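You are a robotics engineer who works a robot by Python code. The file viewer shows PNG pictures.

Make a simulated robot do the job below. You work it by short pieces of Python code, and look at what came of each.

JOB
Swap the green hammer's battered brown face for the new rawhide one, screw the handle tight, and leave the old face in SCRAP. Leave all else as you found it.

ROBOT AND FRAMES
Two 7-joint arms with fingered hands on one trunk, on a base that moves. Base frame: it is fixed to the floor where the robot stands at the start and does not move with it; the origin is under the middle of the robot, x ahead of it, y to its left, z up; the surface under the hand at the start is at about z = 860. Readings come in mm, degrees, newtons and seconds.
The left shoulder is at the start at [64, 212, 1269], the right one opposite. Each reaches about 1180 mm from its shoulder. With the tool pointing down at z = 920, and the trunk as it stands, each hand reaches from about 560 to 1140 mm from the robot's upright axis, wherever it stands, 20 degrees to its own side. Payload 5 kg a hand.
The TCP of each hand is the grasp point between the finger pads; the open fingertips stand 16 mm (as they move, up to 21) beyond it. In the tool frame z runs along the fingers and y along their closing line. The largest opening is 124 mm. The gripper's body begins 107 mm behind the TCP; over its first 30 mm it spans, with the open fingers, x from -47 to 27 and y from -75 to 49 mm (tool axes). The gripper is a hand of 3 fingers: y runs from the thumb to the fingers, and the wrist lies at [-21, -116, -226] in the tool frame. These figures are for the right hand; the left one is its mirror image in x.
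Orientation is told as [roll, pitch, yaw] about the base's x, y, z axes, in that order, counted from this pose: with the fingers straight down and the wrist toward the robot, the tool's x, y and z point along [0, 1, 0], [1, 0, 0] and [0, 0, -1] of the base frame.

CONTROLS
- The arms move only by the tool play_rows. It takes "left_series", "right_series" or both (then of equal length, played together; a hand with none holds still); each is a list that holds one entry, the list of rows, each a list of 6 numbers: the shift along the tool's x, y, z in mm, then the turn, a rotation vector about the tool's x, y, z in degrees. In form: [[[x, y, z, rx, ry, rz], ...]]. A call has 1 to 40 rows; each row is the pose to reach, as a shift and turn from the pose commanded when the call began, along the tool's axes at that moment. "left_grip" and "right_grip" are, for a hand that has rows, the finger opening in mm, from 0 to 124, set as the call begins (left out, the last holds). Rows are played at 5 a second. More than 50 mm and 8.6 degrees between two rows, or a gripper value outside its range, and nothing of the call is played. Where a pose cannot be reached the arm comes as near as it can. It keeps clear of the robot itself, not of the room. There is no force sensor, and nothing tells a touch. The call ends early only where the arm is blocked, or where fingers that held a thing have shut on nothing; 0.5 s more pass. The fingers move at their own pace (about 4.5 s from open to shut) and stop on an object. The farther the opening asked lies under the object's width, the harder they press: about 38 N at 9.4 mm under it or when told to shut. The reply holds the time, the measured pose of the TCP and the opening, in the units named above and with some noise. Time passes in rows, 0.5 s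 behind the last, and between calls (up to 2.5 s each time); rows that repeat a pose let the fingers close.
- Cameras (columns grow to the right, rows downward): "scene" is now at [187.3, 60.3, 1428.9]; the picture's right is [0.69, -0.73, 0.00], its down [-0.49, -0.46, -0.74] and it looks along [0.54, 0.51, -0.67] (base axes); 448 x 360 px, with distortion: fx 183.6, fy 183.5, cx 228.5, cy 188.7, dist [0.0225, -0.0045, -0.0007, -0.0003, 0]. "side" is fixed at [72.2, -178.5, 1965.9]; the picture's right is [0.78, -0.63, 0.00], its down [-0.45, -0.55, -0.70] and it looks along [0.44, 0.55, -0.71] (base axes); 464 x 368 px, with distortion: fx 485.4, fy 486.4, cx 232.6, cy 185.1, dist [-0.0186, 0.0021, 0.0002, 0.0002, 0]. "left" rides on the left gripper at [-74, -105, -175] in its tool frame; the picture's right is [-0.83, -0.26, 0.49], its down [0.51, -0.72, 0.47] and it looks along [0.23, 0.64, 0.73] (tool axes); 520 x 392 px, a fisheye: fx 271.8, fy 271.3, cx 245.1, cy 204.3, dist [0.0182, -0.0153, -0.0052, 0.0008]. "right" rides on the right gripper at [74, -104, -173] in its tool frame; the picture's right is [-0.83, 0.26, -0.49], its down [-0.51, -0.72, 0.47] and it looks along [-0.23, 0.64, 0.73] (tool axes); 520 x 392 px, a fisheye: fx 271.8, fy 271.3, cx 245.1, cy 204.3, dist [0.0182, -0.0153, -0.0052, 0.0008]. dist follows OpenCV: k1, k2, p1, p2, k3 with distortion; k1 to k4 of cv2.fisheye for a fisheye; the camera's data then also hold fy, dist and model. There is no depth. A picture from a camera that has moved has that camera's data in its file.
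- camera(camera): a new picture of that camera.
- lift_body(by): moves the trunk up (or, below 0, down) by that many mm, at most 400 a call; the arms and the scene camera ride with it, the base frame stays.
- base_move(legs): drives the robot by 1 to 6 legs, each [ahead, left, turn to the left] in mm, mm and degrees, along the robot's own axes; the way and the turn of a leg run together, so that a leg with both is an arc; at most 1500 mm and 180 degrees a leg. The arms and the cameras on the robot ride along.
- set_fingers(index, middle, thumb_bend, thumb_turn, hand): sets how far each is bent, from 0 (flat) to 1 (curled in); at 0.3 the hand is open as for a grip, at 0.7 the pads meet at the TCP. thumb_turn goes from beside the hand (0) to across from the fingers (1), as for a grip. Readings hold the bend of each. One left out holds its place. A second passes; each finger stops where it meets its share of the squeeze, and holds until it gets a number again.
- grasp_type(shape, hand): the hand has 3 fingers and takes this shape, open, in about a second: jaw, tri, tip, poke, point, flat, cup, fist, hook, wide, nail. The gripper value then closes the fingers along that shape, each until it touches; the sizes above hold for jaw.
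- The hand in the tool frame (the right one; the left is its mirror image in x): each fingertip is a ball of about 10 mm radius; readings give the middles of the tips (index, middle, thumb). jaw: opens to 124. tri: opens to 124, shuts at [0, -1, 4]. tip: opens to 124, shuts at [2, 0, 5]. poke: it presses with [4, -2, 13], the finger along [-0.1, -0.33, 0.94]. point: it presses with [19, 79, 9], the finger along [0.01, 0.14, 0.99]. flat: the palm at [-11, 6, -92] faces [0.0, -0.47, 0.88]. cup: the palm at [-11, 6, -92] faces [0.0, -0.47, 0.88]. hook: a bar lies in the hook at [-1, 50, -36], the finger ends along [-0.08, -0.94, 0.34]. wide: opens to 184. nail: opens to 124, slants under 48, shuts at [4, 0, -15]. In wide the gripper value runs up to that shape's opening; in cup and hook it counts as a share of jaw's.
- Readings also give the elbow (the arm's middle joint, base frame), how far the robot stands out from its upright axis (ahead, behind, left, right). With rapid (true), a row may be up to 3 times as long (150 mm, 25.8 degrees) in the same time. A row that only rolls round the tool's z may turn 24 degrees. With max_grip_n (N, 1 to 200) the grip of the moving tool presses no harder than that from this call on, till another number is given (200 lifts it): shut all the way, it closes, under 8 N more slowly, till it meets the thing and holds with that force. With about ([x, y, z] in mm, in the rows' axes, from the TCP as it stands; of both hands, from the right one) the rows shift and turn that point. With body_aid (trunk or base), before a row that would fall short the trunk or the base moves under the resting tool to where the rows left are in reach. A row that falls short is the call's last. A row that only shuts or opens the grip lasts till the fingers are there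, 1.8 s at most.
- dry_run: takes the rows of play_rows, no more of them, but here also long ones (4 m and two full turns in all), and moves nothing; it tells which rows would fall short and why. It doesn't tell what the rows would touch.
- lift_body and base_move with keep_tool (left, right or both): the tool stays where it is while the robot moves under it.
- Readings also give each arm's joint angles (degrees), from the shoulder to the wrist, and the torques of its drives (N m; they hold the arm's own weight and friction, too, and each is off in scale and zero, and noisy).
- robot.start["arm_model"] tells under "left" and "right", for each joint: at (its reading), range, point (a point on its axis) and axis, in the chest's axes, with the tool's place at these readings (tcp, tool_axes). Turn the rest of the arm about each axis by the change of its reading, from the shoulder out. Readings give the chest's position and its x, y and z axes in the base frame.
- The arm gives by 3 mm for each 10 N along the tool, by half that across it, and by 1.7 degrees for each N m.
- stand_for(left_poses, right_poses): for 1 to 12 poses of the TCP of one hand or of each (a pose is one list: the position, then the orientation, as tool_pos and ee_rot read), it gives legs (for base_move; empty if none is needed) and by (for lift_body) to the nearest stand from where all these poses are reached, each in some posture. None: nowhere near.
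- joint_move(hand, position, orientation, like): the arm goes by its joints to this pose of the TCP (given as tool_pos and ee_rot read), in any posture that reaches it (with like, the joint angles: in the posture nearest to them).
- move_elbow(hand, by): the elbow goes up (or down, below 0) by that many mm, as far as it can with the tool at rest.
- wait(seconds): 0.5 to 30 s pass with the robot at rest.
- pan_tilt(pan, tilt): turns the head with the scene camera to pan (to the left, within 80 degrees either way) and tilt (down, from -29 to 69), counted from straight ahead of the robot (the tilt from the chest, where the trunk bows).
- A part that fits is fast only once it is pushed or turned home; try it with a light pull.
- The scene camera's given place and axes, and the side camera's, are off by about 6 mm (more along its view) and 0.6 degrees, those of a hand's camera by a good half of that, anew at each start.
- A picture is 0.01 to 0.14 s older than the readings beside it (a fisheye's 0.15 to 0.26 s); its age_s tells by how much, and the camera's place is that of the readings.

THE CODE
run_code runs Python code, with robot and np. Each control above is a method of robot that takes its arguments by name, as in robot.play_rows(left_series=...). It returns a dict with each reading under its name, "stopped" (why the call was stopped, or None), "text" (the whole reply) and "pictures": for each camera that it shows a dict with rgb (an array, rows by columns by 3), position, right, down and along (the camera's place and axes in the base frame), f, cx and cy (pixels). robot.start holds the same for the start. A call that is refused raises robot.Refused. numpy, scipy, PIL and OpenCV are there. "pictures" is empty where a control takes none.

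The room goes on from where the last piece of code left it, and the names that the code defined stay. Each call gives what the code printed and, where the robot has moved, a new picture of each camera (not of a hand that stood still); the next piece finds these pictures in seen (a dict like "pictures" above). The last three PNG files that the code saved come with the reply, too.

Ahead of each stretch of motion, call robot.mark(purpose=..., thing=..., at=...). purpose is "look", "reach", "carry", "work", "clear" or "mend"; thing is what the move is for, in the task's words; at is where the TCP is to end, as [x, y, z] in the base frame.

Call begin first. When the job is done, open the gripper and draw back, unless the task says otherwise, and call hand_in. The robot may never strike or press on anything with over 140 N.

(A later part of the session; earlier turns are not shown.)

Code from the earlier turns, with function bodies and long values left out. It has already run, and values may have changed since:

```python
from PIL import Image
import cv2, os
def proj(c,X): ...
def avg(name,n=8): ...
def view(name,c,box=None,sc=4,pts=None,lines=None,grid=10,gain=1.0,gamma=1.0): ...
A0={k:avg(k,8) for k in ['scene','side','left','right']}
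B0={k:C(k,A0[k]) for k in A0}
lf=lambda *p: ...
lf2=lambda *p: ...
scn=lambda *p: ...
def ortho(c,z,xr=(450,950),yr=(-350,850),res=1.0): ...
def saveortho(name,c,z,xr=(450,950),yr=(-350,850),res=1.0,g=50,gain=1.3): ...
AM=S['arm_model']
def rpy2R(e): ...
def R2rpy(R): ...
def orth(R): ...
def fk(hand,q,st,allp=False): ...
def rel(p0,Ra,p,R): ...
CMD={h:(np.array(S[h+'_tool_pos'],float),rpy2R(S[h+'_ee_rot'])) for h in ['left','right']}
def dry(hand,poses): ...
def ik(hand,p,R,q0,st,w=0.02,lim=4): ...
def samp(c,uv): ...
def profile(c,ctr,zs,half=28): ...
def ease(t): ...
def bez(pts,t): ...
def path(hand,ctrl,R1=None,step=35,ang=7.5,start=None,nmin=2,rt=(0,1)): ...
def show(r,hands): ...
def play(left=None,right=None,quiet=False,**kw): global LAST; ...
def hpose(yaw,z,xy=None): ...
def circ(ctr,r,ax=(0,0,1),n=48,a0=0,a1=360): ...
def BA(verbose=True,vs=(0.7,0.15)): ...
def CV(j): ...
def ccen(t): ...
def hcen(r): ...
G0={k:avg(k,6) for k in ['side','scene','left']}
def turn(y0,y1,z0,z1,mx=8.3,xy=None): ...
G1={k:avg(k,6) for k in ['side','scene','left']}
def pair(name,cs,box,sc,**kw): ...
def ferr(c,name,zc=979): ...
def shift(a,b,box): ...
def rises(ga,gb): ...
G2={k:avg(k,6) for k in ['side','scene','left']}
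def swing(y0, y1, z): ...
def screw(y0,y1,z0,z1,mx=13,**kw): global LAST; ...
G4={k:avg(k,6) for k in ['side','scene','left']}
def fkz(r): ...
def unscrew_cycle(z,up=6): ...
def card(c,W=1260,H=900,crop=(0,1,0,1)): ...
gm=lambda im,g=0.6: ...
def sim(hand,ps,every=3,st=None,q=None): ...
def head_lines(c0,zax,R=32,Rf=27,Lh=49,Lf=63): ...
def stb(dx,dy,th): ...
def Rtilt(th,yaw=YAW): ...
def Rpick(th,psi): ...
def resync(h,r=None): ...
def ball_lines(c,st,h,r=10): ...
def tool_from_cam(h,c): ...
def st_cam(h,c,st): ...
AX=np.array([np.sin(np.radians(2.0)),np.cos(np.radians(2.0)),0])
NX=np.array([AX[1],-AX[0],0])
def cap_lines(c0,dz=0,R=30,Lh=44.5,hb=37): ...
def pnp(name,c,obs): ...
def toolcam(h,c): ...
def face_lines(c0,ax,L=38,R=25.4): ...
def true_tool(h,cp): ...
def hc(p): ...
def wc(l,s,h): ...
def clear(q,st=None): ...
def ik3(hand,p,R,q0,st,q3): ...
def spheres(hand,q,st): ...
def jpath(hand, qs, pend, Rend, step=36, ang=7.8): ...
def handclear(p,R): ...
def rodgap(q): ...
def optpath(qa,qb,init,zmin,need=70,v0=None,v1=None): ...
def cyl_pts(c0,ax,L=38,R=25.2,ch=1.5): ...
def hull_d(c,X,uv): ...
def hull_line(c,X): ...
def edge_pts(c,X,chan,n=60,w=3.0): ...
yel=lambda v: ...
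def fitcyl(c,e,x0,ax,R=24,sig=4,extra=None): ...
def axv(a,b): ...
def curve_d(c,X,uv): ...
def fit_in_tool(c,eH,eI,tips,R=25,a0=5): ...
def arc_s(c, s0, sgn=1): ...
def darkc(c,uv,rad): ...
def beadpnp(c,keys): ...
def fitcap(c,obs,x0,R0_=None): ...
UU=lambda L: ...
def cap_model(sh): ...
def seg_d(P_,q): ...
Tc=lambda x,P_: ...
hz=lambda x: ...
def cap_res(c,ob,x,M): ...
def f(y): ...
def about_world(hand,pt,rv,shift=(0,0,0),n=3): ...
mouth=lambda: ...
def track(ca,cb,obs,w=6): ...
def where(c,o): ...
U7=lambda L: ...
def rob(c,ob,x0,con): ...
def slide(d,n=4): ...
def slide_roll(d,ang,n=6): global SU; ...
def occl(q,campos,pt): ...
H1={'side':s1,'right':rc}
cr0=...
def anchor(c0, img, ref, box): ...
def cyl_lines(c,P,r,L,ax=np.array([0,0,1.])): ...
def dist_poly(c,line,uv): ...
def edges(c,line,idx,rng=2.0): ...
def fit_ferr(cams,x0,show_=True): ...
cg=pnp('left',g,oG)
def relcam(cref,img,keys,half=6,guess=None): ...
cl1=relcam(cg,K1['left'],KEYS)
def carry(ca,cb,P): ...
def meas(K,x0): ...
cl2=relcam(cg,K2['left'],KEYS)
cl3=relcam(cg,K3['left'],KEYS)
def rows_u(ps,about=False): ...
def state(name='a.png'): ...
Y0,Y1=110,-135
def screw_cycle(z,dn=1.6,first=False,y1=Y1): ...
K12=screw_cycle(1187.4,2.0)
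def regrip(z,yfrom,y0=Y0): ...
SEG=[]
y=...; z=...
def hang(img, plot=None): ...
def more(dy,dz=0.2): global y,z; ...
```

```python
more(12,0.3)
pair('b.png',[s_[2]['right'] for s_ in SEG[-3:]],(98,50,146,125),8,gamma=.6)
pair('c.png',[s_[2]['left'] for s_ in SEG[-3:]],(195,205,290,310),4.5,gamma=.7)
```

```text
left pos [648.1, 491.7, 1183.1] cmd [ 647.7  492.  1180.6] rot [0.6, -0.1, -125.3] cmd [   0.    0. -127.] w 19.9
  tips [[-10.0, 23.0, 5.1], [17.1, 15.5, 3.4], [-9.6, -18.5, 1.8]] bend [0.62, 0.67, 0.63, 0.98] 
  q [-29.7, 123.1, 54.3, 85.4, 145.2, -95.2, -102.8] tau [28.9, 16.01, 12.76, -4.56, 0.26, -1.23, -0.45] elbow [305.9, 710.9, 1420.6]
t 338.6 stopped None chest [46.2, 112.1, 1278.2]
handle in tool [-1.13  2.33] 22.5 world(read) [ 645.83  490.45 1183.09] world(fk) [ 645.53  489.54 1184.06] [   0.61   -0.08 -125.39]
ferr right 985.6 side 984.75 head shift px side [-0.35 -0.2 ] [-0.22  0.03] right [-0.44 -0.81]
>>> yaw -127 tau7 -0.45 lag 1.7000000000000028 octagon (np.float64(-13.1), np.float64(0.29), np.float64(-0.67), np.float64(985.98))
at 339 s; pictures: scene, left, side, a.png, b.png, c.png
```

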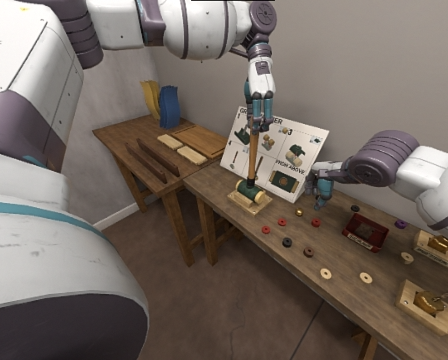

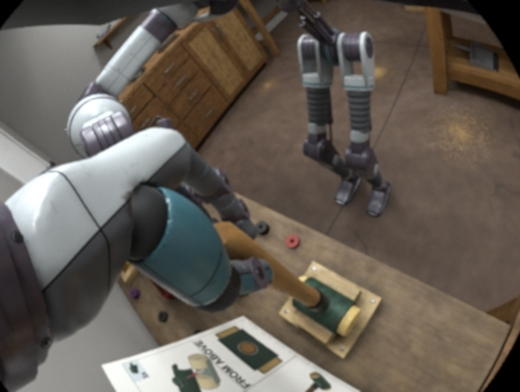

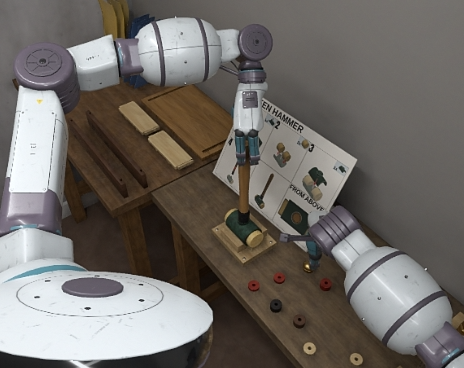

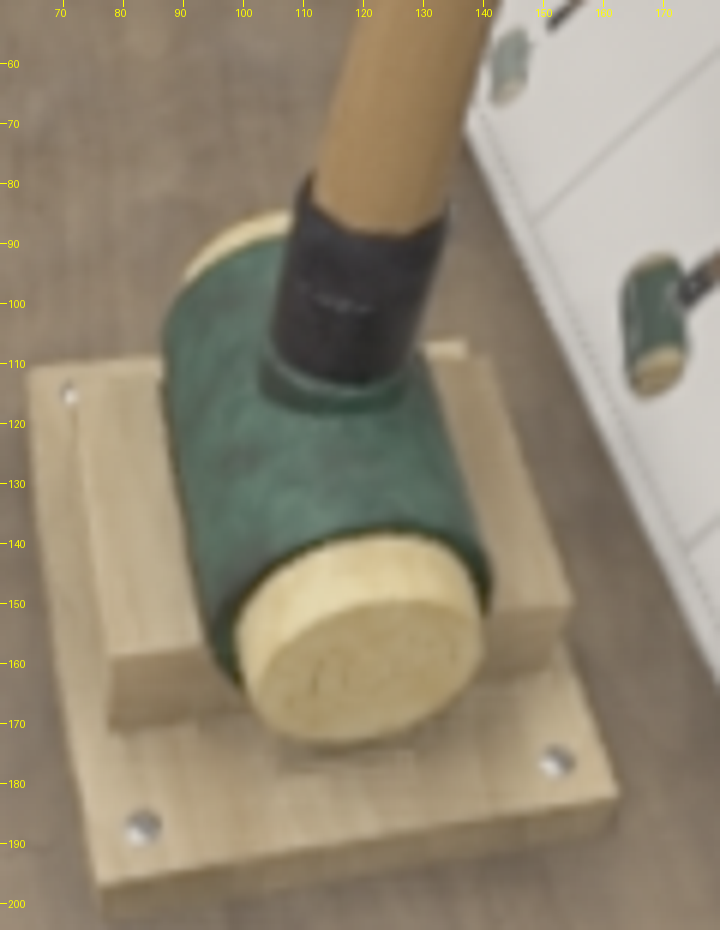

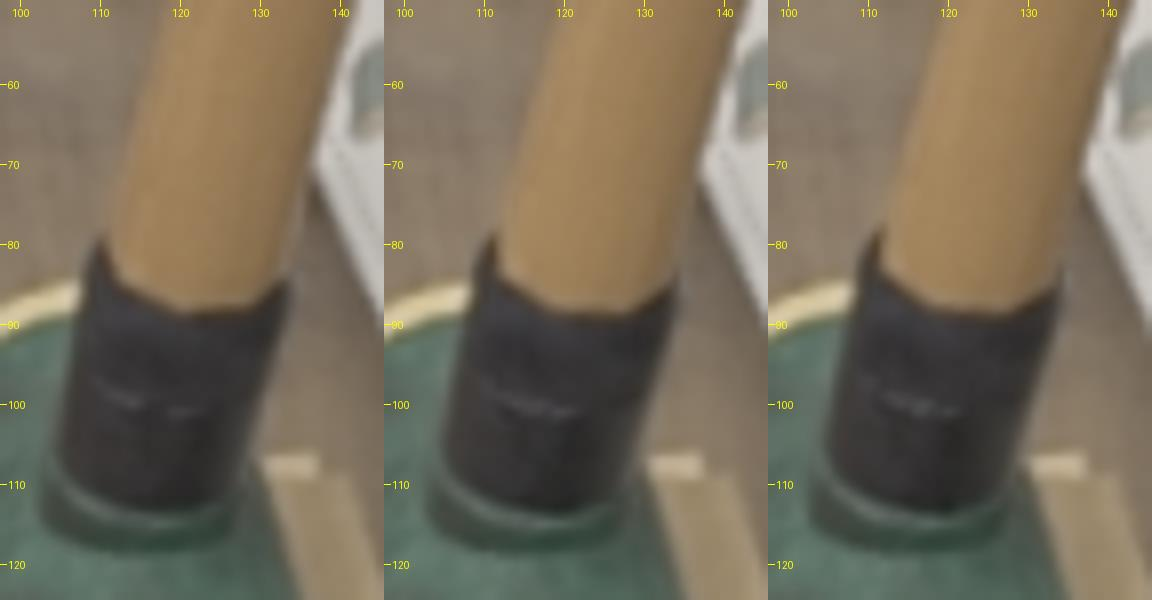

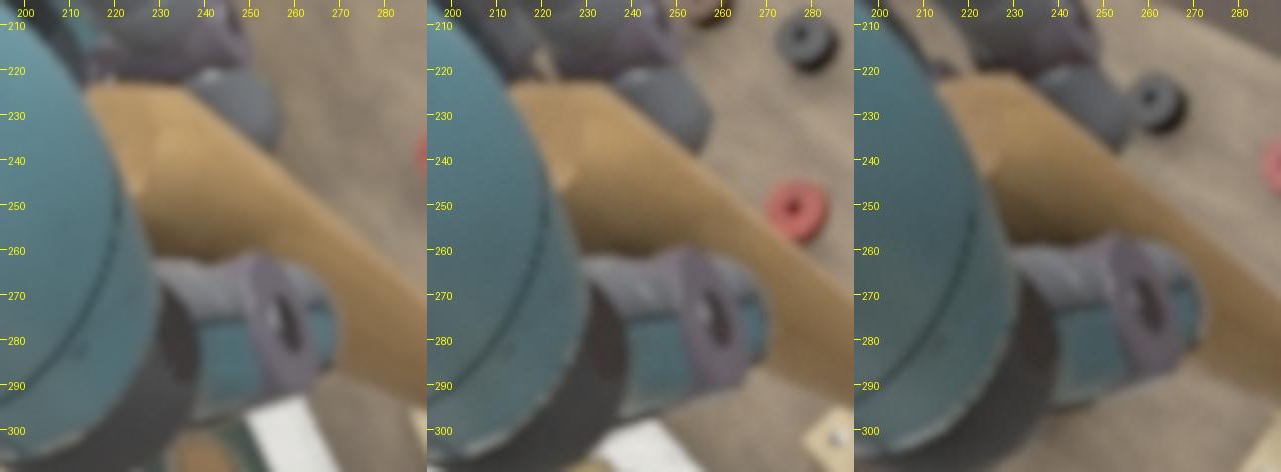

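```python
found=[]
def scan(nm,v,dep=0):
    if isinstance(v,dict):
        if 'left_joint torques' in v: found.append((v.get('time_s'),nm,v['left_ee_rot'],v['left_joint torques'][6],v['left_fingertips'][2]))
        elif 'rgb' in v: pics.append(nm)
        elif dep<2:
            for k,w in v.items(): scan(f'{nm}[{k}]',w,dep+1)
    elif isinstance(v,(list,tuple)) and dep<2 and len(v)<50:
        for i,w in enumerate(v): scan(f'{nm}[{i}]',w,dep+1)
pics=[]
for k,v in list(globals().items()):
    if not k.startswith('__') and k not in('found','pics'): scan(k,v)
for f_ in sorted(found,key=lambda a:a[0] or 0): print(f_)
print([p for p in pics if p[0] in 'GAB'])
import linecache
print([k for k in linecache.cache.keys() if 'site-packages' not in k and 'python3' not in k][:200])
```

```text
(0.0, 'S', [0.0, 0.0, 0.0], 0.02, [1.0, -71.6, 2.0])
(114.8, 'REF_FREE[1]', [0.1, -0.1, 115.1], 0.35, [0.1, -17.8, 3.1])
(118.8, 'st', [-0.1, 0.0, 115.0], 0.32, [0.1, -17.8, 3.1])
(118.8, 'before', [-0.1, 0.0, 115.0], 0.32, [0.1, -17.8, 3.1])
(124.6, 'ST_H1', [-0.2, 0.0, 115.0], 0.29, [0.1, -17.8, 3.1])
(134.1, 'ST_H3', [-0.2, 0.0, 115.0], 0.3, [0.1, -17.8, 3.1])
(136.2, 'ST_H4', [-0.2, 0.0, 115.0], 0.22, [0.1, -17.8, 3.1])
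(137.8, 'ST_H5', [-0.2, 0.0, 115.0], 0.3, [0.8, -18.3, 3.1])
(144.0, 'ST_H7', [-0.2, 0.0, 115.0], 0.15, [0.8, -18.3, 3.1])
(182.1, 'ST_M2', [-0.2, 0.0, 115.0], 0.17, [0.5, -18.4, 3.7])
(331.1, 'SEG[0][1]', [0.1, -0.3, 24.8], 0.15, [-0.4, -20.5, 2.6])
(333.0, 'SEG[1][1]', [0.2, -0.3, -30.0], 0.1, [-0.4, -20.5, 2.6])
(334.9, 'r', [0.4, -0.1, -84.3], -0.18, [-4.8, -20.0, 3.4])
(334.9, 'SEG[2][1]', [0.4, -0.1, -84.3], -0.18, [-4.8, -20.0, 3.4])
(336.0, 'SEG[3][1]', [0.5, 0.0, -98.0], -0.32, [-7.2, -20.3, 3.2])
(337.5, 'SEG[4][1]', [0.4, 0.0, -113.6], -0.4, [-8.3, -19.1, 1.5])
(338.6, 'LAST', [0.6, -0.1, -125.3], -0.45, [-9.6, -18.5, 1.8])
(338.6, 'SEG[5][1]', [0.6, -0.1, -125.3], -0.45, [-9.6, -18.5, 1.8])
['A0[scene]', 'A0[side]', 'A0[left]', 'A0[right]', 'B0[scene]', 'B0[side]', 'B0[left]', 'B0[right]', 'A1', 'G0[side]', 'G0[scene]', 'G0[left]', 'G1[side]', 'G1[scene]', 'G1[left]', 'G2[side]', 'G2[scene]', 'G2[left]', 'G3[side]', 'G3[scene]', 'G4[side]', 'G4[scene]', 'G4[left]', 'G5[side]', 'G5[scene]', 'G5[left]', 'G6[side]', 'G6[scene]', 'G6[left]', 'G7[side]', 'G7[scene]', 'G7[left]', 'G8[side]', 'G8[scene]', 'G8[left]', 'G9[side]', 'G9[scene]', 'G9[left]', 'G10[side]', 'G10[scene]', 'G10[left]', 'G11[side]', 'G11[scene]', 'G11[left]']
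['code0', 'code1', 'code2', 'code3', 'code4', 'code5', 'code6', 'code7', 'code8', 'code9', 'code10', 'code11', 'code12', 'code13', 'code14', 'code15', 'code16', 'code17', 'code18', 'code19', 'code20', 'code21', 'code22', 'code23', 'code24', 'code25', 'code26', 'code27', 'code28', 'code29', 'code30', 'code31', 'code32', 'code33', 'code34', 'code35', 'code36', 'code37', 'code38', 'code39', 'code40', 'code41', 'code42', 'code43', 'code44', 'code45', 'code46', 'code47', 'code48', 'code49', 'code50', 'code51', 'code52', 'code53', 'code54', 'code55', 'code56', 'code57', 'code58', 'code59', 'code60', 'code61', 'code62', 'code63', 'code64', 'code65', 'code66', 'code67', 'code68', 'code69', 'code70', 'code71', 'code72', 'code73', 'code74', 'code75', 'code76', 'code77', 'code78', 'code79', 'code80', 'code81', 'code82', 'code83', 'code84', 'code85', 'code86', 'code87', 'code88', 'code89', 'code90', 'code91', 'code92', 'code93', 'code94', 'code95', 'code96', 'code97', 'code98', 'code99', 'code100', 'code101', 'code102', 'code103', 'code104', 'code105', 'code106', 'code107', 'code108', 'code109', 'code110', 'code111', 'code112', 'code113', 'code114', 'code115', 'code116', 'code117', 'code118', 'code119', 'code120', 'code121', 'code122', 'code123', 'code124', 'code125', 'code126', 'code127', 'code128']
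at 339 s; pictures: none, as the robot has not moved
```

```python
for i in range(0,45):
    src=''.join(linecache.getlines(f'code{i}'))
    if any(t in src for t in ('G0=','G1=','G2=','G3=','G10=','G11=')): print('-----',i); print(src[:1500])
pair('a.png',[G0['left'],G1['left'],G2['left'],G4['left']],(195,205,290,310),3.5,gamma=.7)
pair('b.png',[A0['side'],B0['side'],SEG[-1][2]['side']],(232,125,262,235),8,gamma=.7)
```

```text
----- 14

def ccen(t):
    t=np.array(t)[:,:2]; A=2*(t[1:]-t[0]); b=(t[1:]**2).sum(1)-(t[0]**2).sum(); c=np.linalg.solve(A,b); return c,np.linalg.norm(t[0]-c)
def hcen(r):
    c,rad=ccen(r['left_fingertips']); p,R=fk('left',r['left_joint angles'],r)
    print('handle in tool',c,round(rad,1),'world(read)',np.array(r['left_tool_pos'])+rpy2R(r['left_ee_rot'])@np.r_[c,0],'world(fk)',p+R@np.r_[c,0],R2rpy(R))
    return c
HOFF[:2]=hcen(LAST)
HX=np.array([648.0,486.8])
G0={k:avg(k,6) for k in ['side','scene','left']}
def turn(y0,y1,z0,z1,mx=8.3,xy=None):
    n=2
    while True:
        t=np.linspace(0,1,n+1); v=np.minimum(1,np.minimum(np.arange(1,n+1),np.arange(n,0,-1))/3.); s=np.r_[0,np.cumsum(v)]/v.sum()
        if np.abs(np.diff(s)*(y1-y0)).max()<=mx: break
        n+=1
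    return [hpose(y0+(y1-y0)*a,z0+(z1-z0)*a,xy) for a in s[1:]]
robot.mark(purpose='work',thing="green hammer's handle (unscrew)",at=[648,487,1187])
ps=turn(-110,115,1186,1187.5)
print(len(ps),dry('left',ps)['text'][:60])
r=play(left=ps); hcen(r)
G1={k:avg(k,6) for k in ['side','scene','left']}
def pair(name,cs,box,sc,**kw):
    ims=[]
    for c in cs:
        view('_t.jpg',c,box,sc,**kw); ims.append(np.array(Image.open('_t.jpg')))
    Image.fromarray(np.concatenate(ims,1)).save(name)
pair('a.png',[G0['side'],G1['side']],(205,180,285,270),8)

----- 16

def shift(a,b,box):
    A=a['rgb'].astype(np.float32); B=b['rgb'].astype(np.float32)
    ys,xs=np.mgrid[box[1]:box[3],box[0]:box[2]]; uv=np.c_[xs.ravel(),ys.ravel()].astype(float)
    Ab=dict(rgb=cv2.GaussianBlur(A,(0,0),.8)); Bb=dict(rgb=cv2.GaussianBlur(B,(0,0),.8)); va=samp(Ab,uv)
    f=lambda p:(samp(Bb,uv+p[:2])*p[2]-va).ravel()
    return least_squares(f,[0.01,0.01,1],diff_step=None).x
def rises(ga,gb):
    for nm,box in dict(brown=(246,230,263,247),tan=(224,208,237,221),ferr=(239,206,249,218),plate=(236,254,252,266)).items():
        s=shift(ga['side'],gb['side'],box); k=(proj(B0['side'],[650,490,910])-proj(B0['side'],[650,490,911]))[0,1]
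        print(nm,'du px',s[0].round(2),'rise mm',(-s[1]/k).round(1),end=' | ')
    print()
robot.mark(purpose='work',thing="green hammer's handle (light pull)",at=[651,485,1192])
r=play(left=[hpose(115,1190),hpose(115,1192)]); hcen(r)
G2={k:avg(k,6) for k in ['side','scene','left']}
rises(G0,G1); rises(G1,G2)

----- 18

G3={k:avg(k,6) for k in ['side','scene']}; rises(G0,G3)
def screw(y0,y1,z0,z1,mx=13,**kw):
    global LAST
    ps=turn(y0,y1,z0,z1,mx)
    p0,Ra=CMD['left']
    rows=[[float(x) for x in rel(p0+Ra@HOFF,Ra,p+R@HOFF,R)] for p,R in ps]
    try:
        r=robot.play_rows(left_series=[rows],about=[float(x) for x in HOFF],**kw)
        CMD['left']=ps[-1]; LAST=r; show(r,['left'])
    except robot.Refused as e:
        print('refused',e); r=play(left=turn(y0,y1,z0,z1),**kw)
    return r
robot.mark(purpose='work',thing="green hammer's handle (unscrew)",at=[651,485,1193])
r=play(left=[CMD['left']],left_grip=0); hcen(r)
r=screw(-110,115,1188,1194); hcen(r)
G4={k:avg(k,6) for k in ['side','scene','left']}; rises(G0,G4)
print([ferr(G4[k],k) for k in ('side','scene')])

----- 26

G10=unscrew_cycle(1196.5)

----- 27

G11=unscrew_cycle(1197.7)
at 339 s; pictures: a.png, b.png
```

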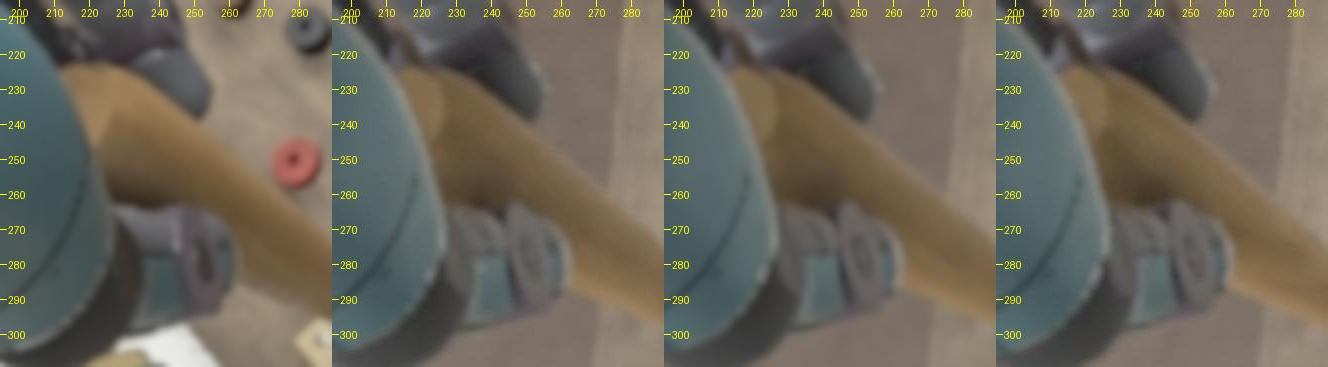

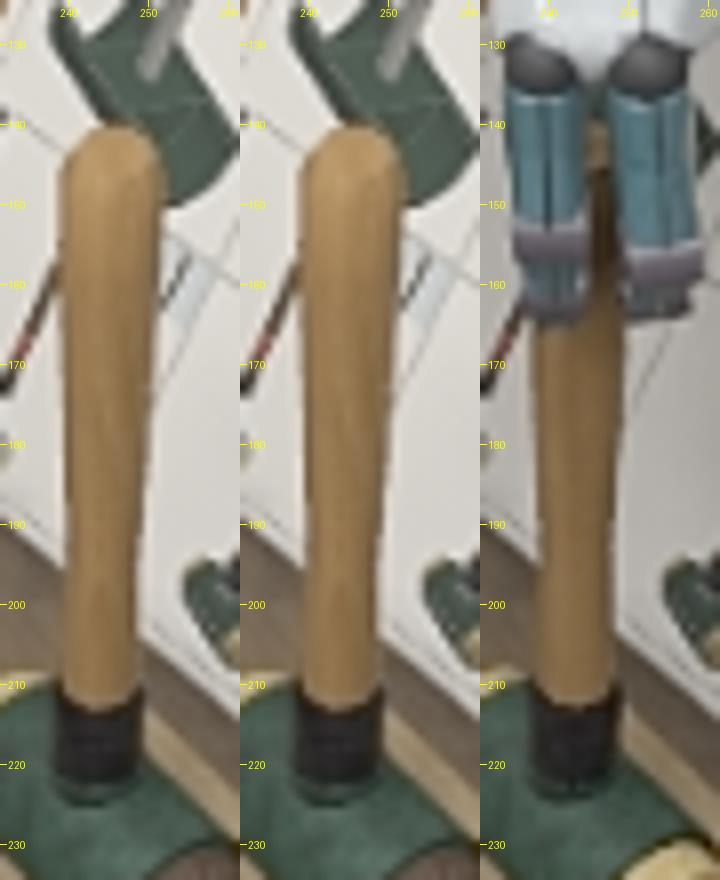

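```python
more(14,0.0)
pair('b.png',[s_[2]['right'] for s_ in SEG[-3:]],(98,50,146,125),8,gamma=.6)
pair('c.png',[s_[2]['left'] for s_ in SEG[-3:]],(195,205,290,310),4.5,gamma=.7)
```

```text
left pos [647.5, 490.8, 1181.6] cmd [ 648.8  491.7 1180.6] rot [0.4, -0.3, -139.9] cmd [   0.    0. -141.] w 20.1
  tips [[-7.9, 24.3, 5.2], [15.6, 12.8, 3.2], [-7.9, -18.9, 2.6]] bend [0.6, 0.69, 0.63, 0.99] 
  q [-31.7, 126.4, 55.5, 83.2, 143.6, -102.7, -114.2] tau [32.53, 14.27, 15.12, -5.38, 0.13, -0.78, -0.42] elbow [330.0, 692.3, 1424.8]
t 340.0 stopped None chest [46.2, 112.4, 1278.1]
handle in tool [-3.91  2.7 ] 22.0 world(read) [ 642.92  492.05 1181.59] world(fk) [ 644.11  491.75 1183.41] [   0.26   -0.23 -139.91]
ferr right 985.7 side 984.5 head shift px side [-0.45 -0.24] [-0.25  0.01] right [-0.49 -0.91]
>>> yaw -141 tau7 -0.42 lag 1.0999999999999943 octagon (np.float64(-14.3), np.float64(0.34), np.float64(-1.12), np.float64(985.95))
at 340 s; pictures: scene, left, side, a.png, b.png, c.png
```

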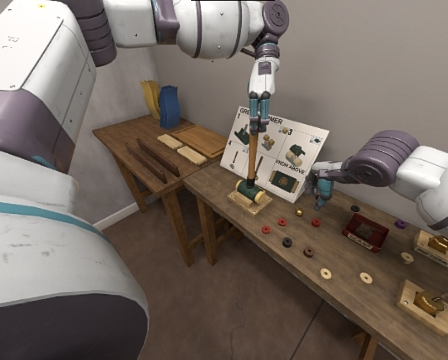

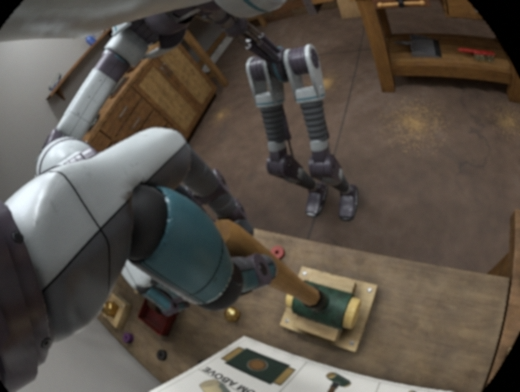

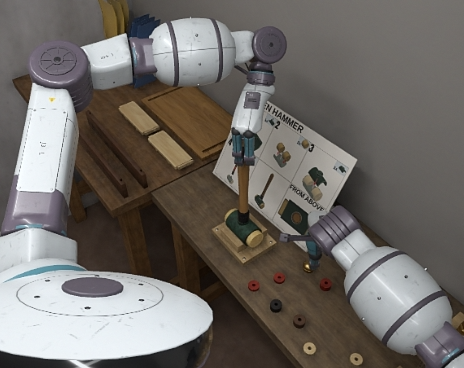

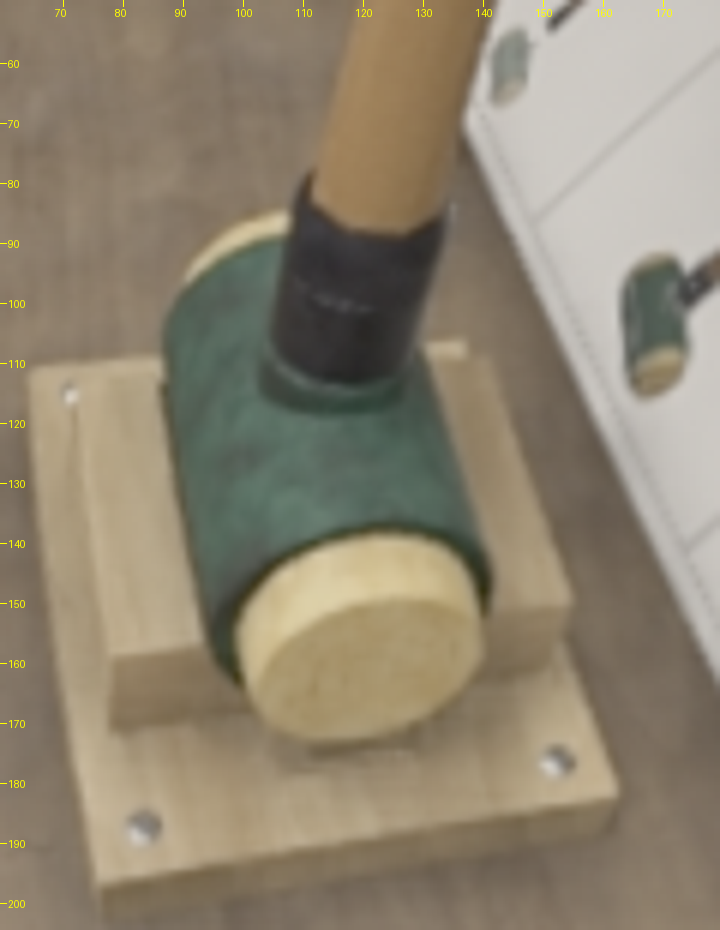

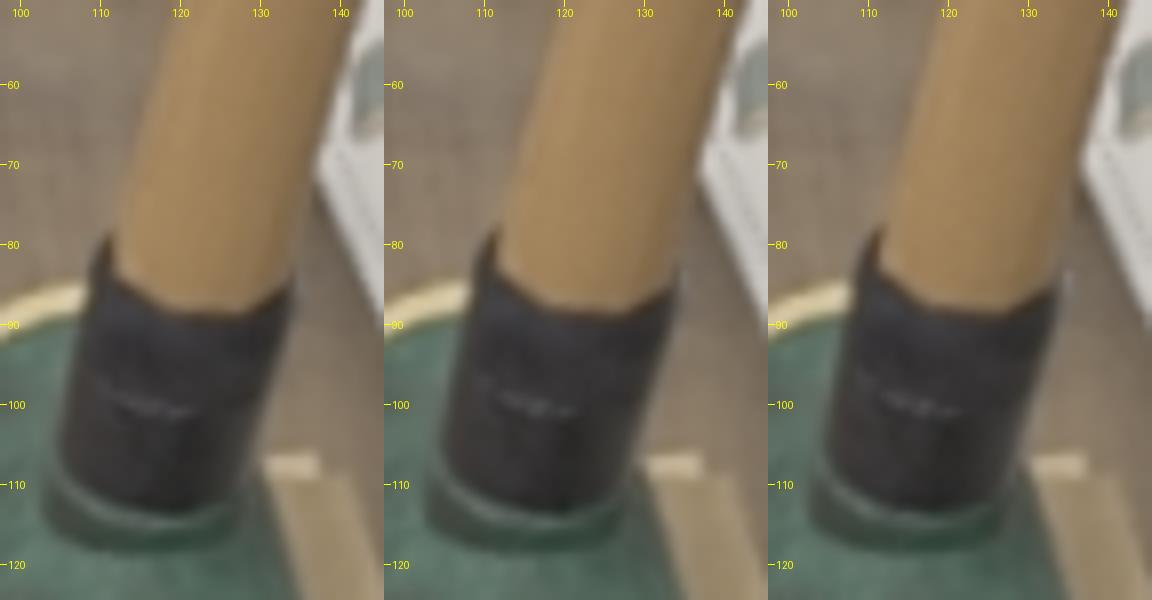

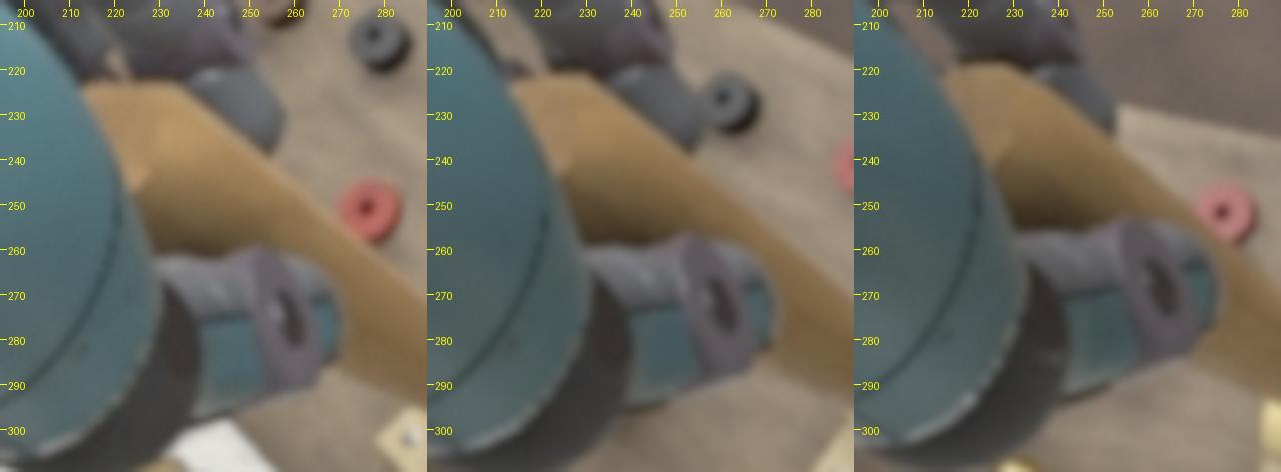

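```python
def enh(c,box,sc):
    a=c['rgb'][box[1]:box[3],box[0]:box[2]].astype(np.float32)
    a=cv2.resize(a,None,fx=sc,fy=sc,interpolation=cv2.INTER_CUBIC); b=cv2.GaussianBlur(a,(0,0),sc*2.0)
    return np.clip(a*1.2+(a-b)*3.5,0,255).astype(np.uint8)
cs_=[G0['left'],G1['left'],SEG[4][2]['left'],SEG[0][2]['left']]
Image.fromarray(np.concatenate([np.concatenate([enh(c,(205,212,250,262),7) for c in cs_],1),np.concatenate([enh(c,(285,272,330,318),7) for c in cs_],1)],0)).save('a.png')
```

```text
at 340 s; pictures: a.png
```

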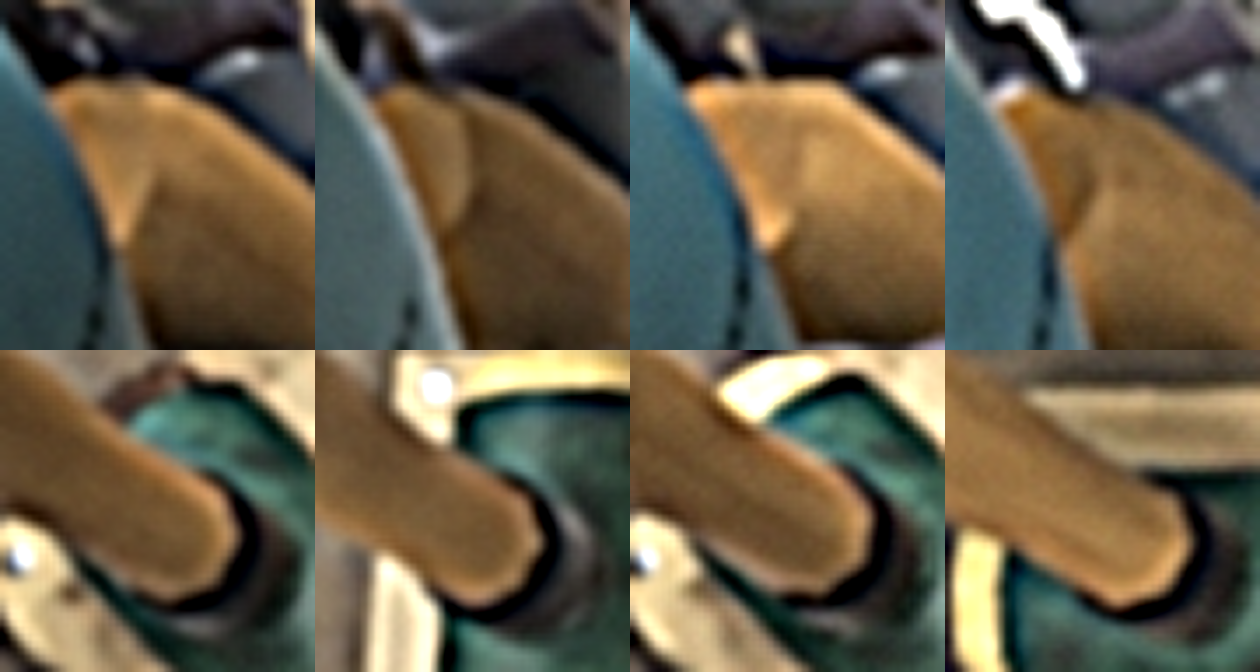

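```python
Hc=np.array([647.3,487.7,904.5])
def ring(s,r,a0=-100,a1=100,H=Hc): 
    a=np.radians(np.linspace(a0,a1,30)); return H+AX*s+r*(np.outer(np.sin(a),NX)+np.outer(np.cos(a),[0,0,1]))
def prof(c,r,s0,s1):
    ss=np.arange(s0,s1,.1); v=np.array([samp(c,proj(c,ring(s_,r,-35,35))).mean(0) for s_ in ss]); return ss,v
for nm,c in (('K1',cl1),('K2',cl2),('K3',cl3),('G11',cg)):
    out=[]
    for r_,s0,s1,ch in ((24,50,62,0),(27,37,50,0),(27,-50,-37,0),(24,-62,-50,0)):
        ss,v=prof(c,r_,s0,s1); w=v[:,0]-v[:,2]*.7; g_=np.gradient(w)**4; out.append(round((g_*ss).sum()/g_.sum(),1))
    print(nm,out,'left stands out',round(out[0]-out[1],1),'right',round(out[2]-out[3],1))
view('a.png',cl1,(285,260,370,355),9,gamma=.8,lines=[ring(43,27),ring(-43,27),ring(55,24),ring(-55,24)])
view('b.png',cr0,(70,70,165,200),7,gamma=.7,lines=[ring(43,27),ring(-43,27),ring(55,24),ring(-55,24,-180,180)])
```

```text
K1 [np.float64(57.7), np.float64(46.9), np.float64(-43.4), np.float64(-58.4)] left stands out 10.8 right 15.0
K2 [np.float64(58.6), np.float64(46.7), np.float64(-43.5), np.float64(-58.5)] left stands out 11.9 right 15.0
K3 [np.float64(58.9), np.float64(46.5), np.float64(-43.7), np.float64(-58.6)] left stands out 12.4 right 14.9
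G11 [np.float64(59.4), np.float64(45.6), np.float64(-46.2), np.float64(-59.2)] left stands out 13.8 right 13.0
at 340 s; pictures: a.png, b.png
```

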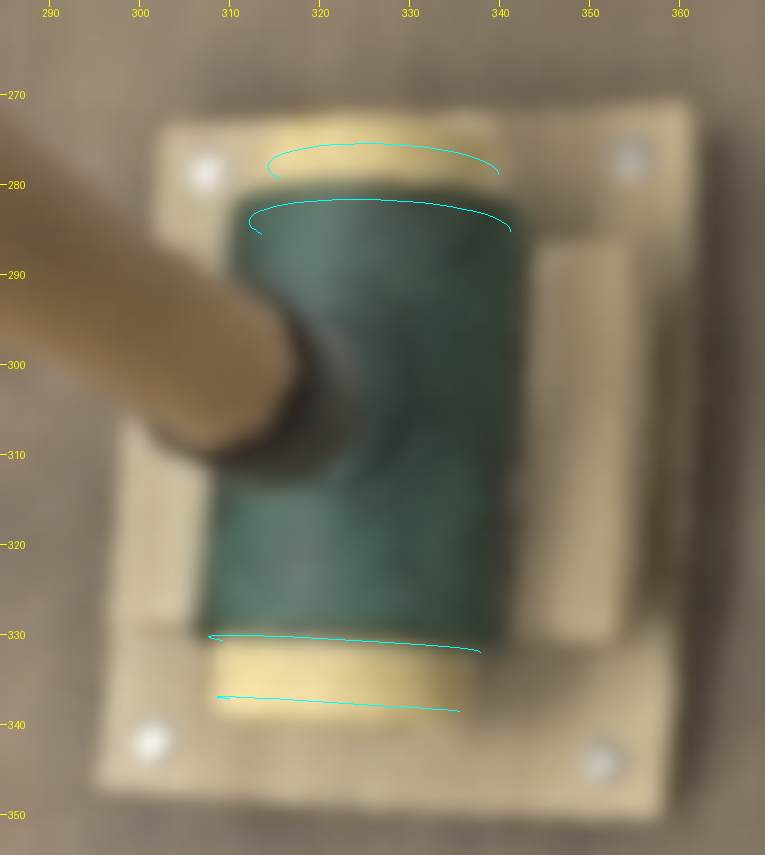

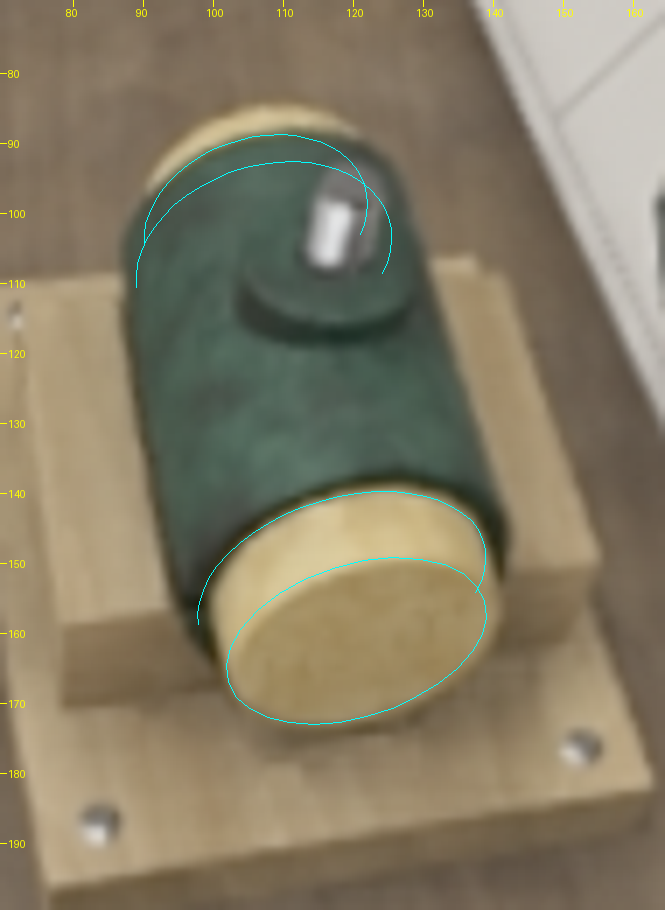

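```python
endp=np.array([625,640,1275.])
robot.mark(purpose='clear',thing="green hammer's handle",at=[625,640,1275])
r=play(left=[CMD['left']],left_grip=66)
if r['left_width']>58:
    KE=state(); print(hang(KE['right']))
    pl_=CMD['left'][0]
    ps=path('left',[pl_+[0,0,60],pl_+[0,0,95],pl_+[0,0,110],pl_+[-4,30,105],endp],rpy2R([0,0,-100]),rt=(0.35,1))
    print([tuple(np.round(p_-pl_)) for p_,R_ in ps]); d_=dry('left',ps); print(d_['text'][:80])
```

```text
left pos [646.6, 493.0, 1180.7] cmd [ 648.8  491.7 1180.6] rot [0.1, -0.1, -140.9] cmd [   0.    0. -141.] w 66.9
  tips [[-7.4, 44.1, 4.9], [14.6, 43.5, 4.2], [-0.1, -43.1, 4.1]] bend [0.48, 0.49, 0.49, 1.0] 
  q [-31.7, 126.5, 55.4, 83.4, 143.1, -103.0, -115.0] tau [34.57, 15.52, 15.96, -5.81, 0.95, -0.55, 0.11] elbow [329.5, 696.0, 1423.8]
t 341.8 stopped None chest [46.5, 112.8, 1278.1]
ferr right 984.6 side 982.5 head shift px side [-0.1   0.05] [-0.13  0.17] right [-0.06 -0.23]
(np.float64(-13.3), np.float64(0.33), np.float64(-0.87), np.float64(984.88))
[(np.float64(-0.0), np.float64(0.0), np.float64(14.0)), (np.float64(-0.0), np.float64(0.0), np.float64(34.0)), (np.float64(-0.0), np.float64(0.0), np.float64(54.0)), (np.float64(-0.0), np.float64(2.0), np.float64(73.0)), (np.float64(-1.0), np.float64(6.0), np.float64(87.0)), (np.float64(-2.0), np.float64(15.0), np.float64(97.0)), (np.float64(-5.0), np.float64(31.0), np.float64(101.0)), (np.float64(-9.0), np.float64(55.0), np.float64(102.0)), (np.float64(-14.0), np.float64(87.0), np.float64(100.0)), (np.float64(-19.0), np.float64(121.0), np.float64(97.0)), (np.float64(-24.0), np.float64(148.0), np.float64(94.0))]
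every row is in reach
left fingertips at the last pose, as now bent (base frame)
at 342 s; pictures: scene, left, side, a.png
```

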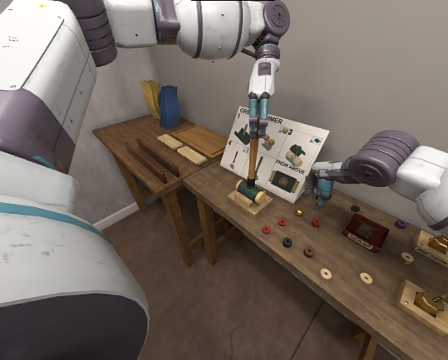

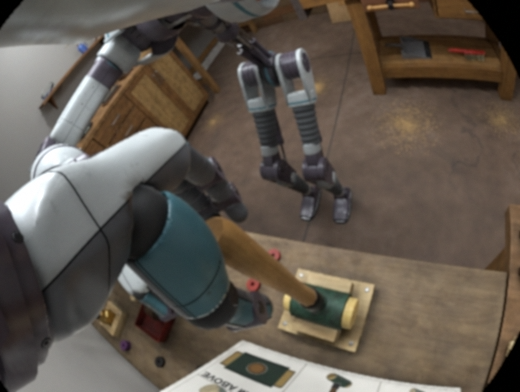

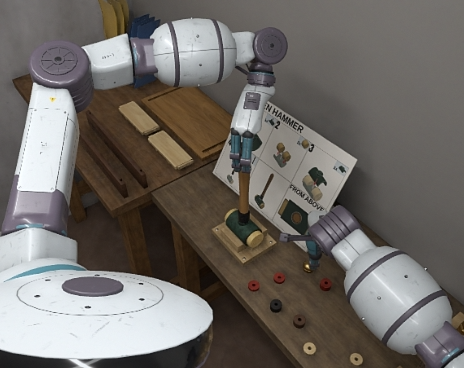

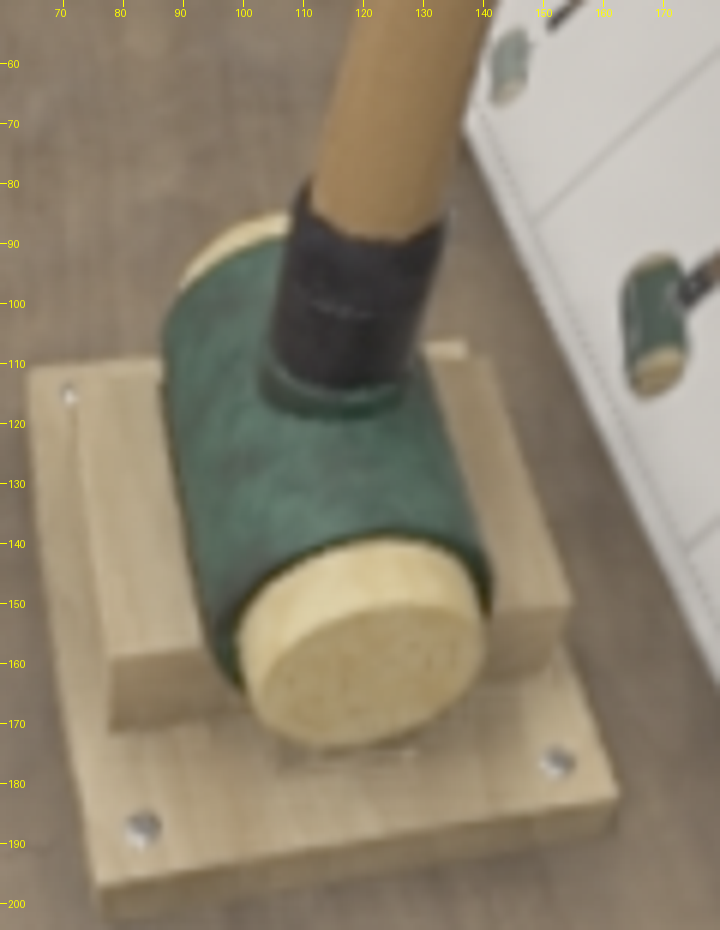

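```python
r=play(left=ps)
F={k:avg(k,8) for k in ('side','scene','right','left')}
rises(A0,F); print(ferr(A0['side'],'side'),ferr(F['side'],'side'),hang(F['right']))
pair('a.png',[A0['side'],F['side']],(150,80,464,368),2.2,gamma=.7,grid=50)
pair('b.png',[A0['side'],F['side']],(205,130,285,270),6,gamma=.7)
view('c.png',F['right'],None,2,gamma=.7,grid=50)
```

```text
left pos [623.1, 639.8, 1273.8] cmd [ 625.  640. 1275.] rot [0.2, 0.2, -100.1] cmd [   0.    0. -100.] w 66.4
  tips [[-8.3, 43.2, 5.0], [14.6, 43.5, 4.2], [-0.1, -43.1, 4.1]] bend [0.49, 0.49, 0.49, 1.0] 
  q [-17.7, 113.9, 50.7, 75.9, 143.2, -100.8, -88.4] tau [27.51, 26.29, 16.83, -5.05, 1.21, -0.1, 0.27] elbow [227.3, 752.4, 1415.3]
t 344.6 stopped None chest [46.9, 113.2, 1277.0]
brown du px 0.44 rise mm -2.0 | tan du px -0.38 rise mm 0.2 | ferr du px -0.34 rise mm -0.7 | plate du px -0.18 rise mm -0.1 | 
983.5 982.5 (np.float64(-10.4), np.float64(0.32), np.float64(-1.01), np.float64(984.79))
at 345 s; pictures: scene, left, side, a.png, b.png, c.png
```

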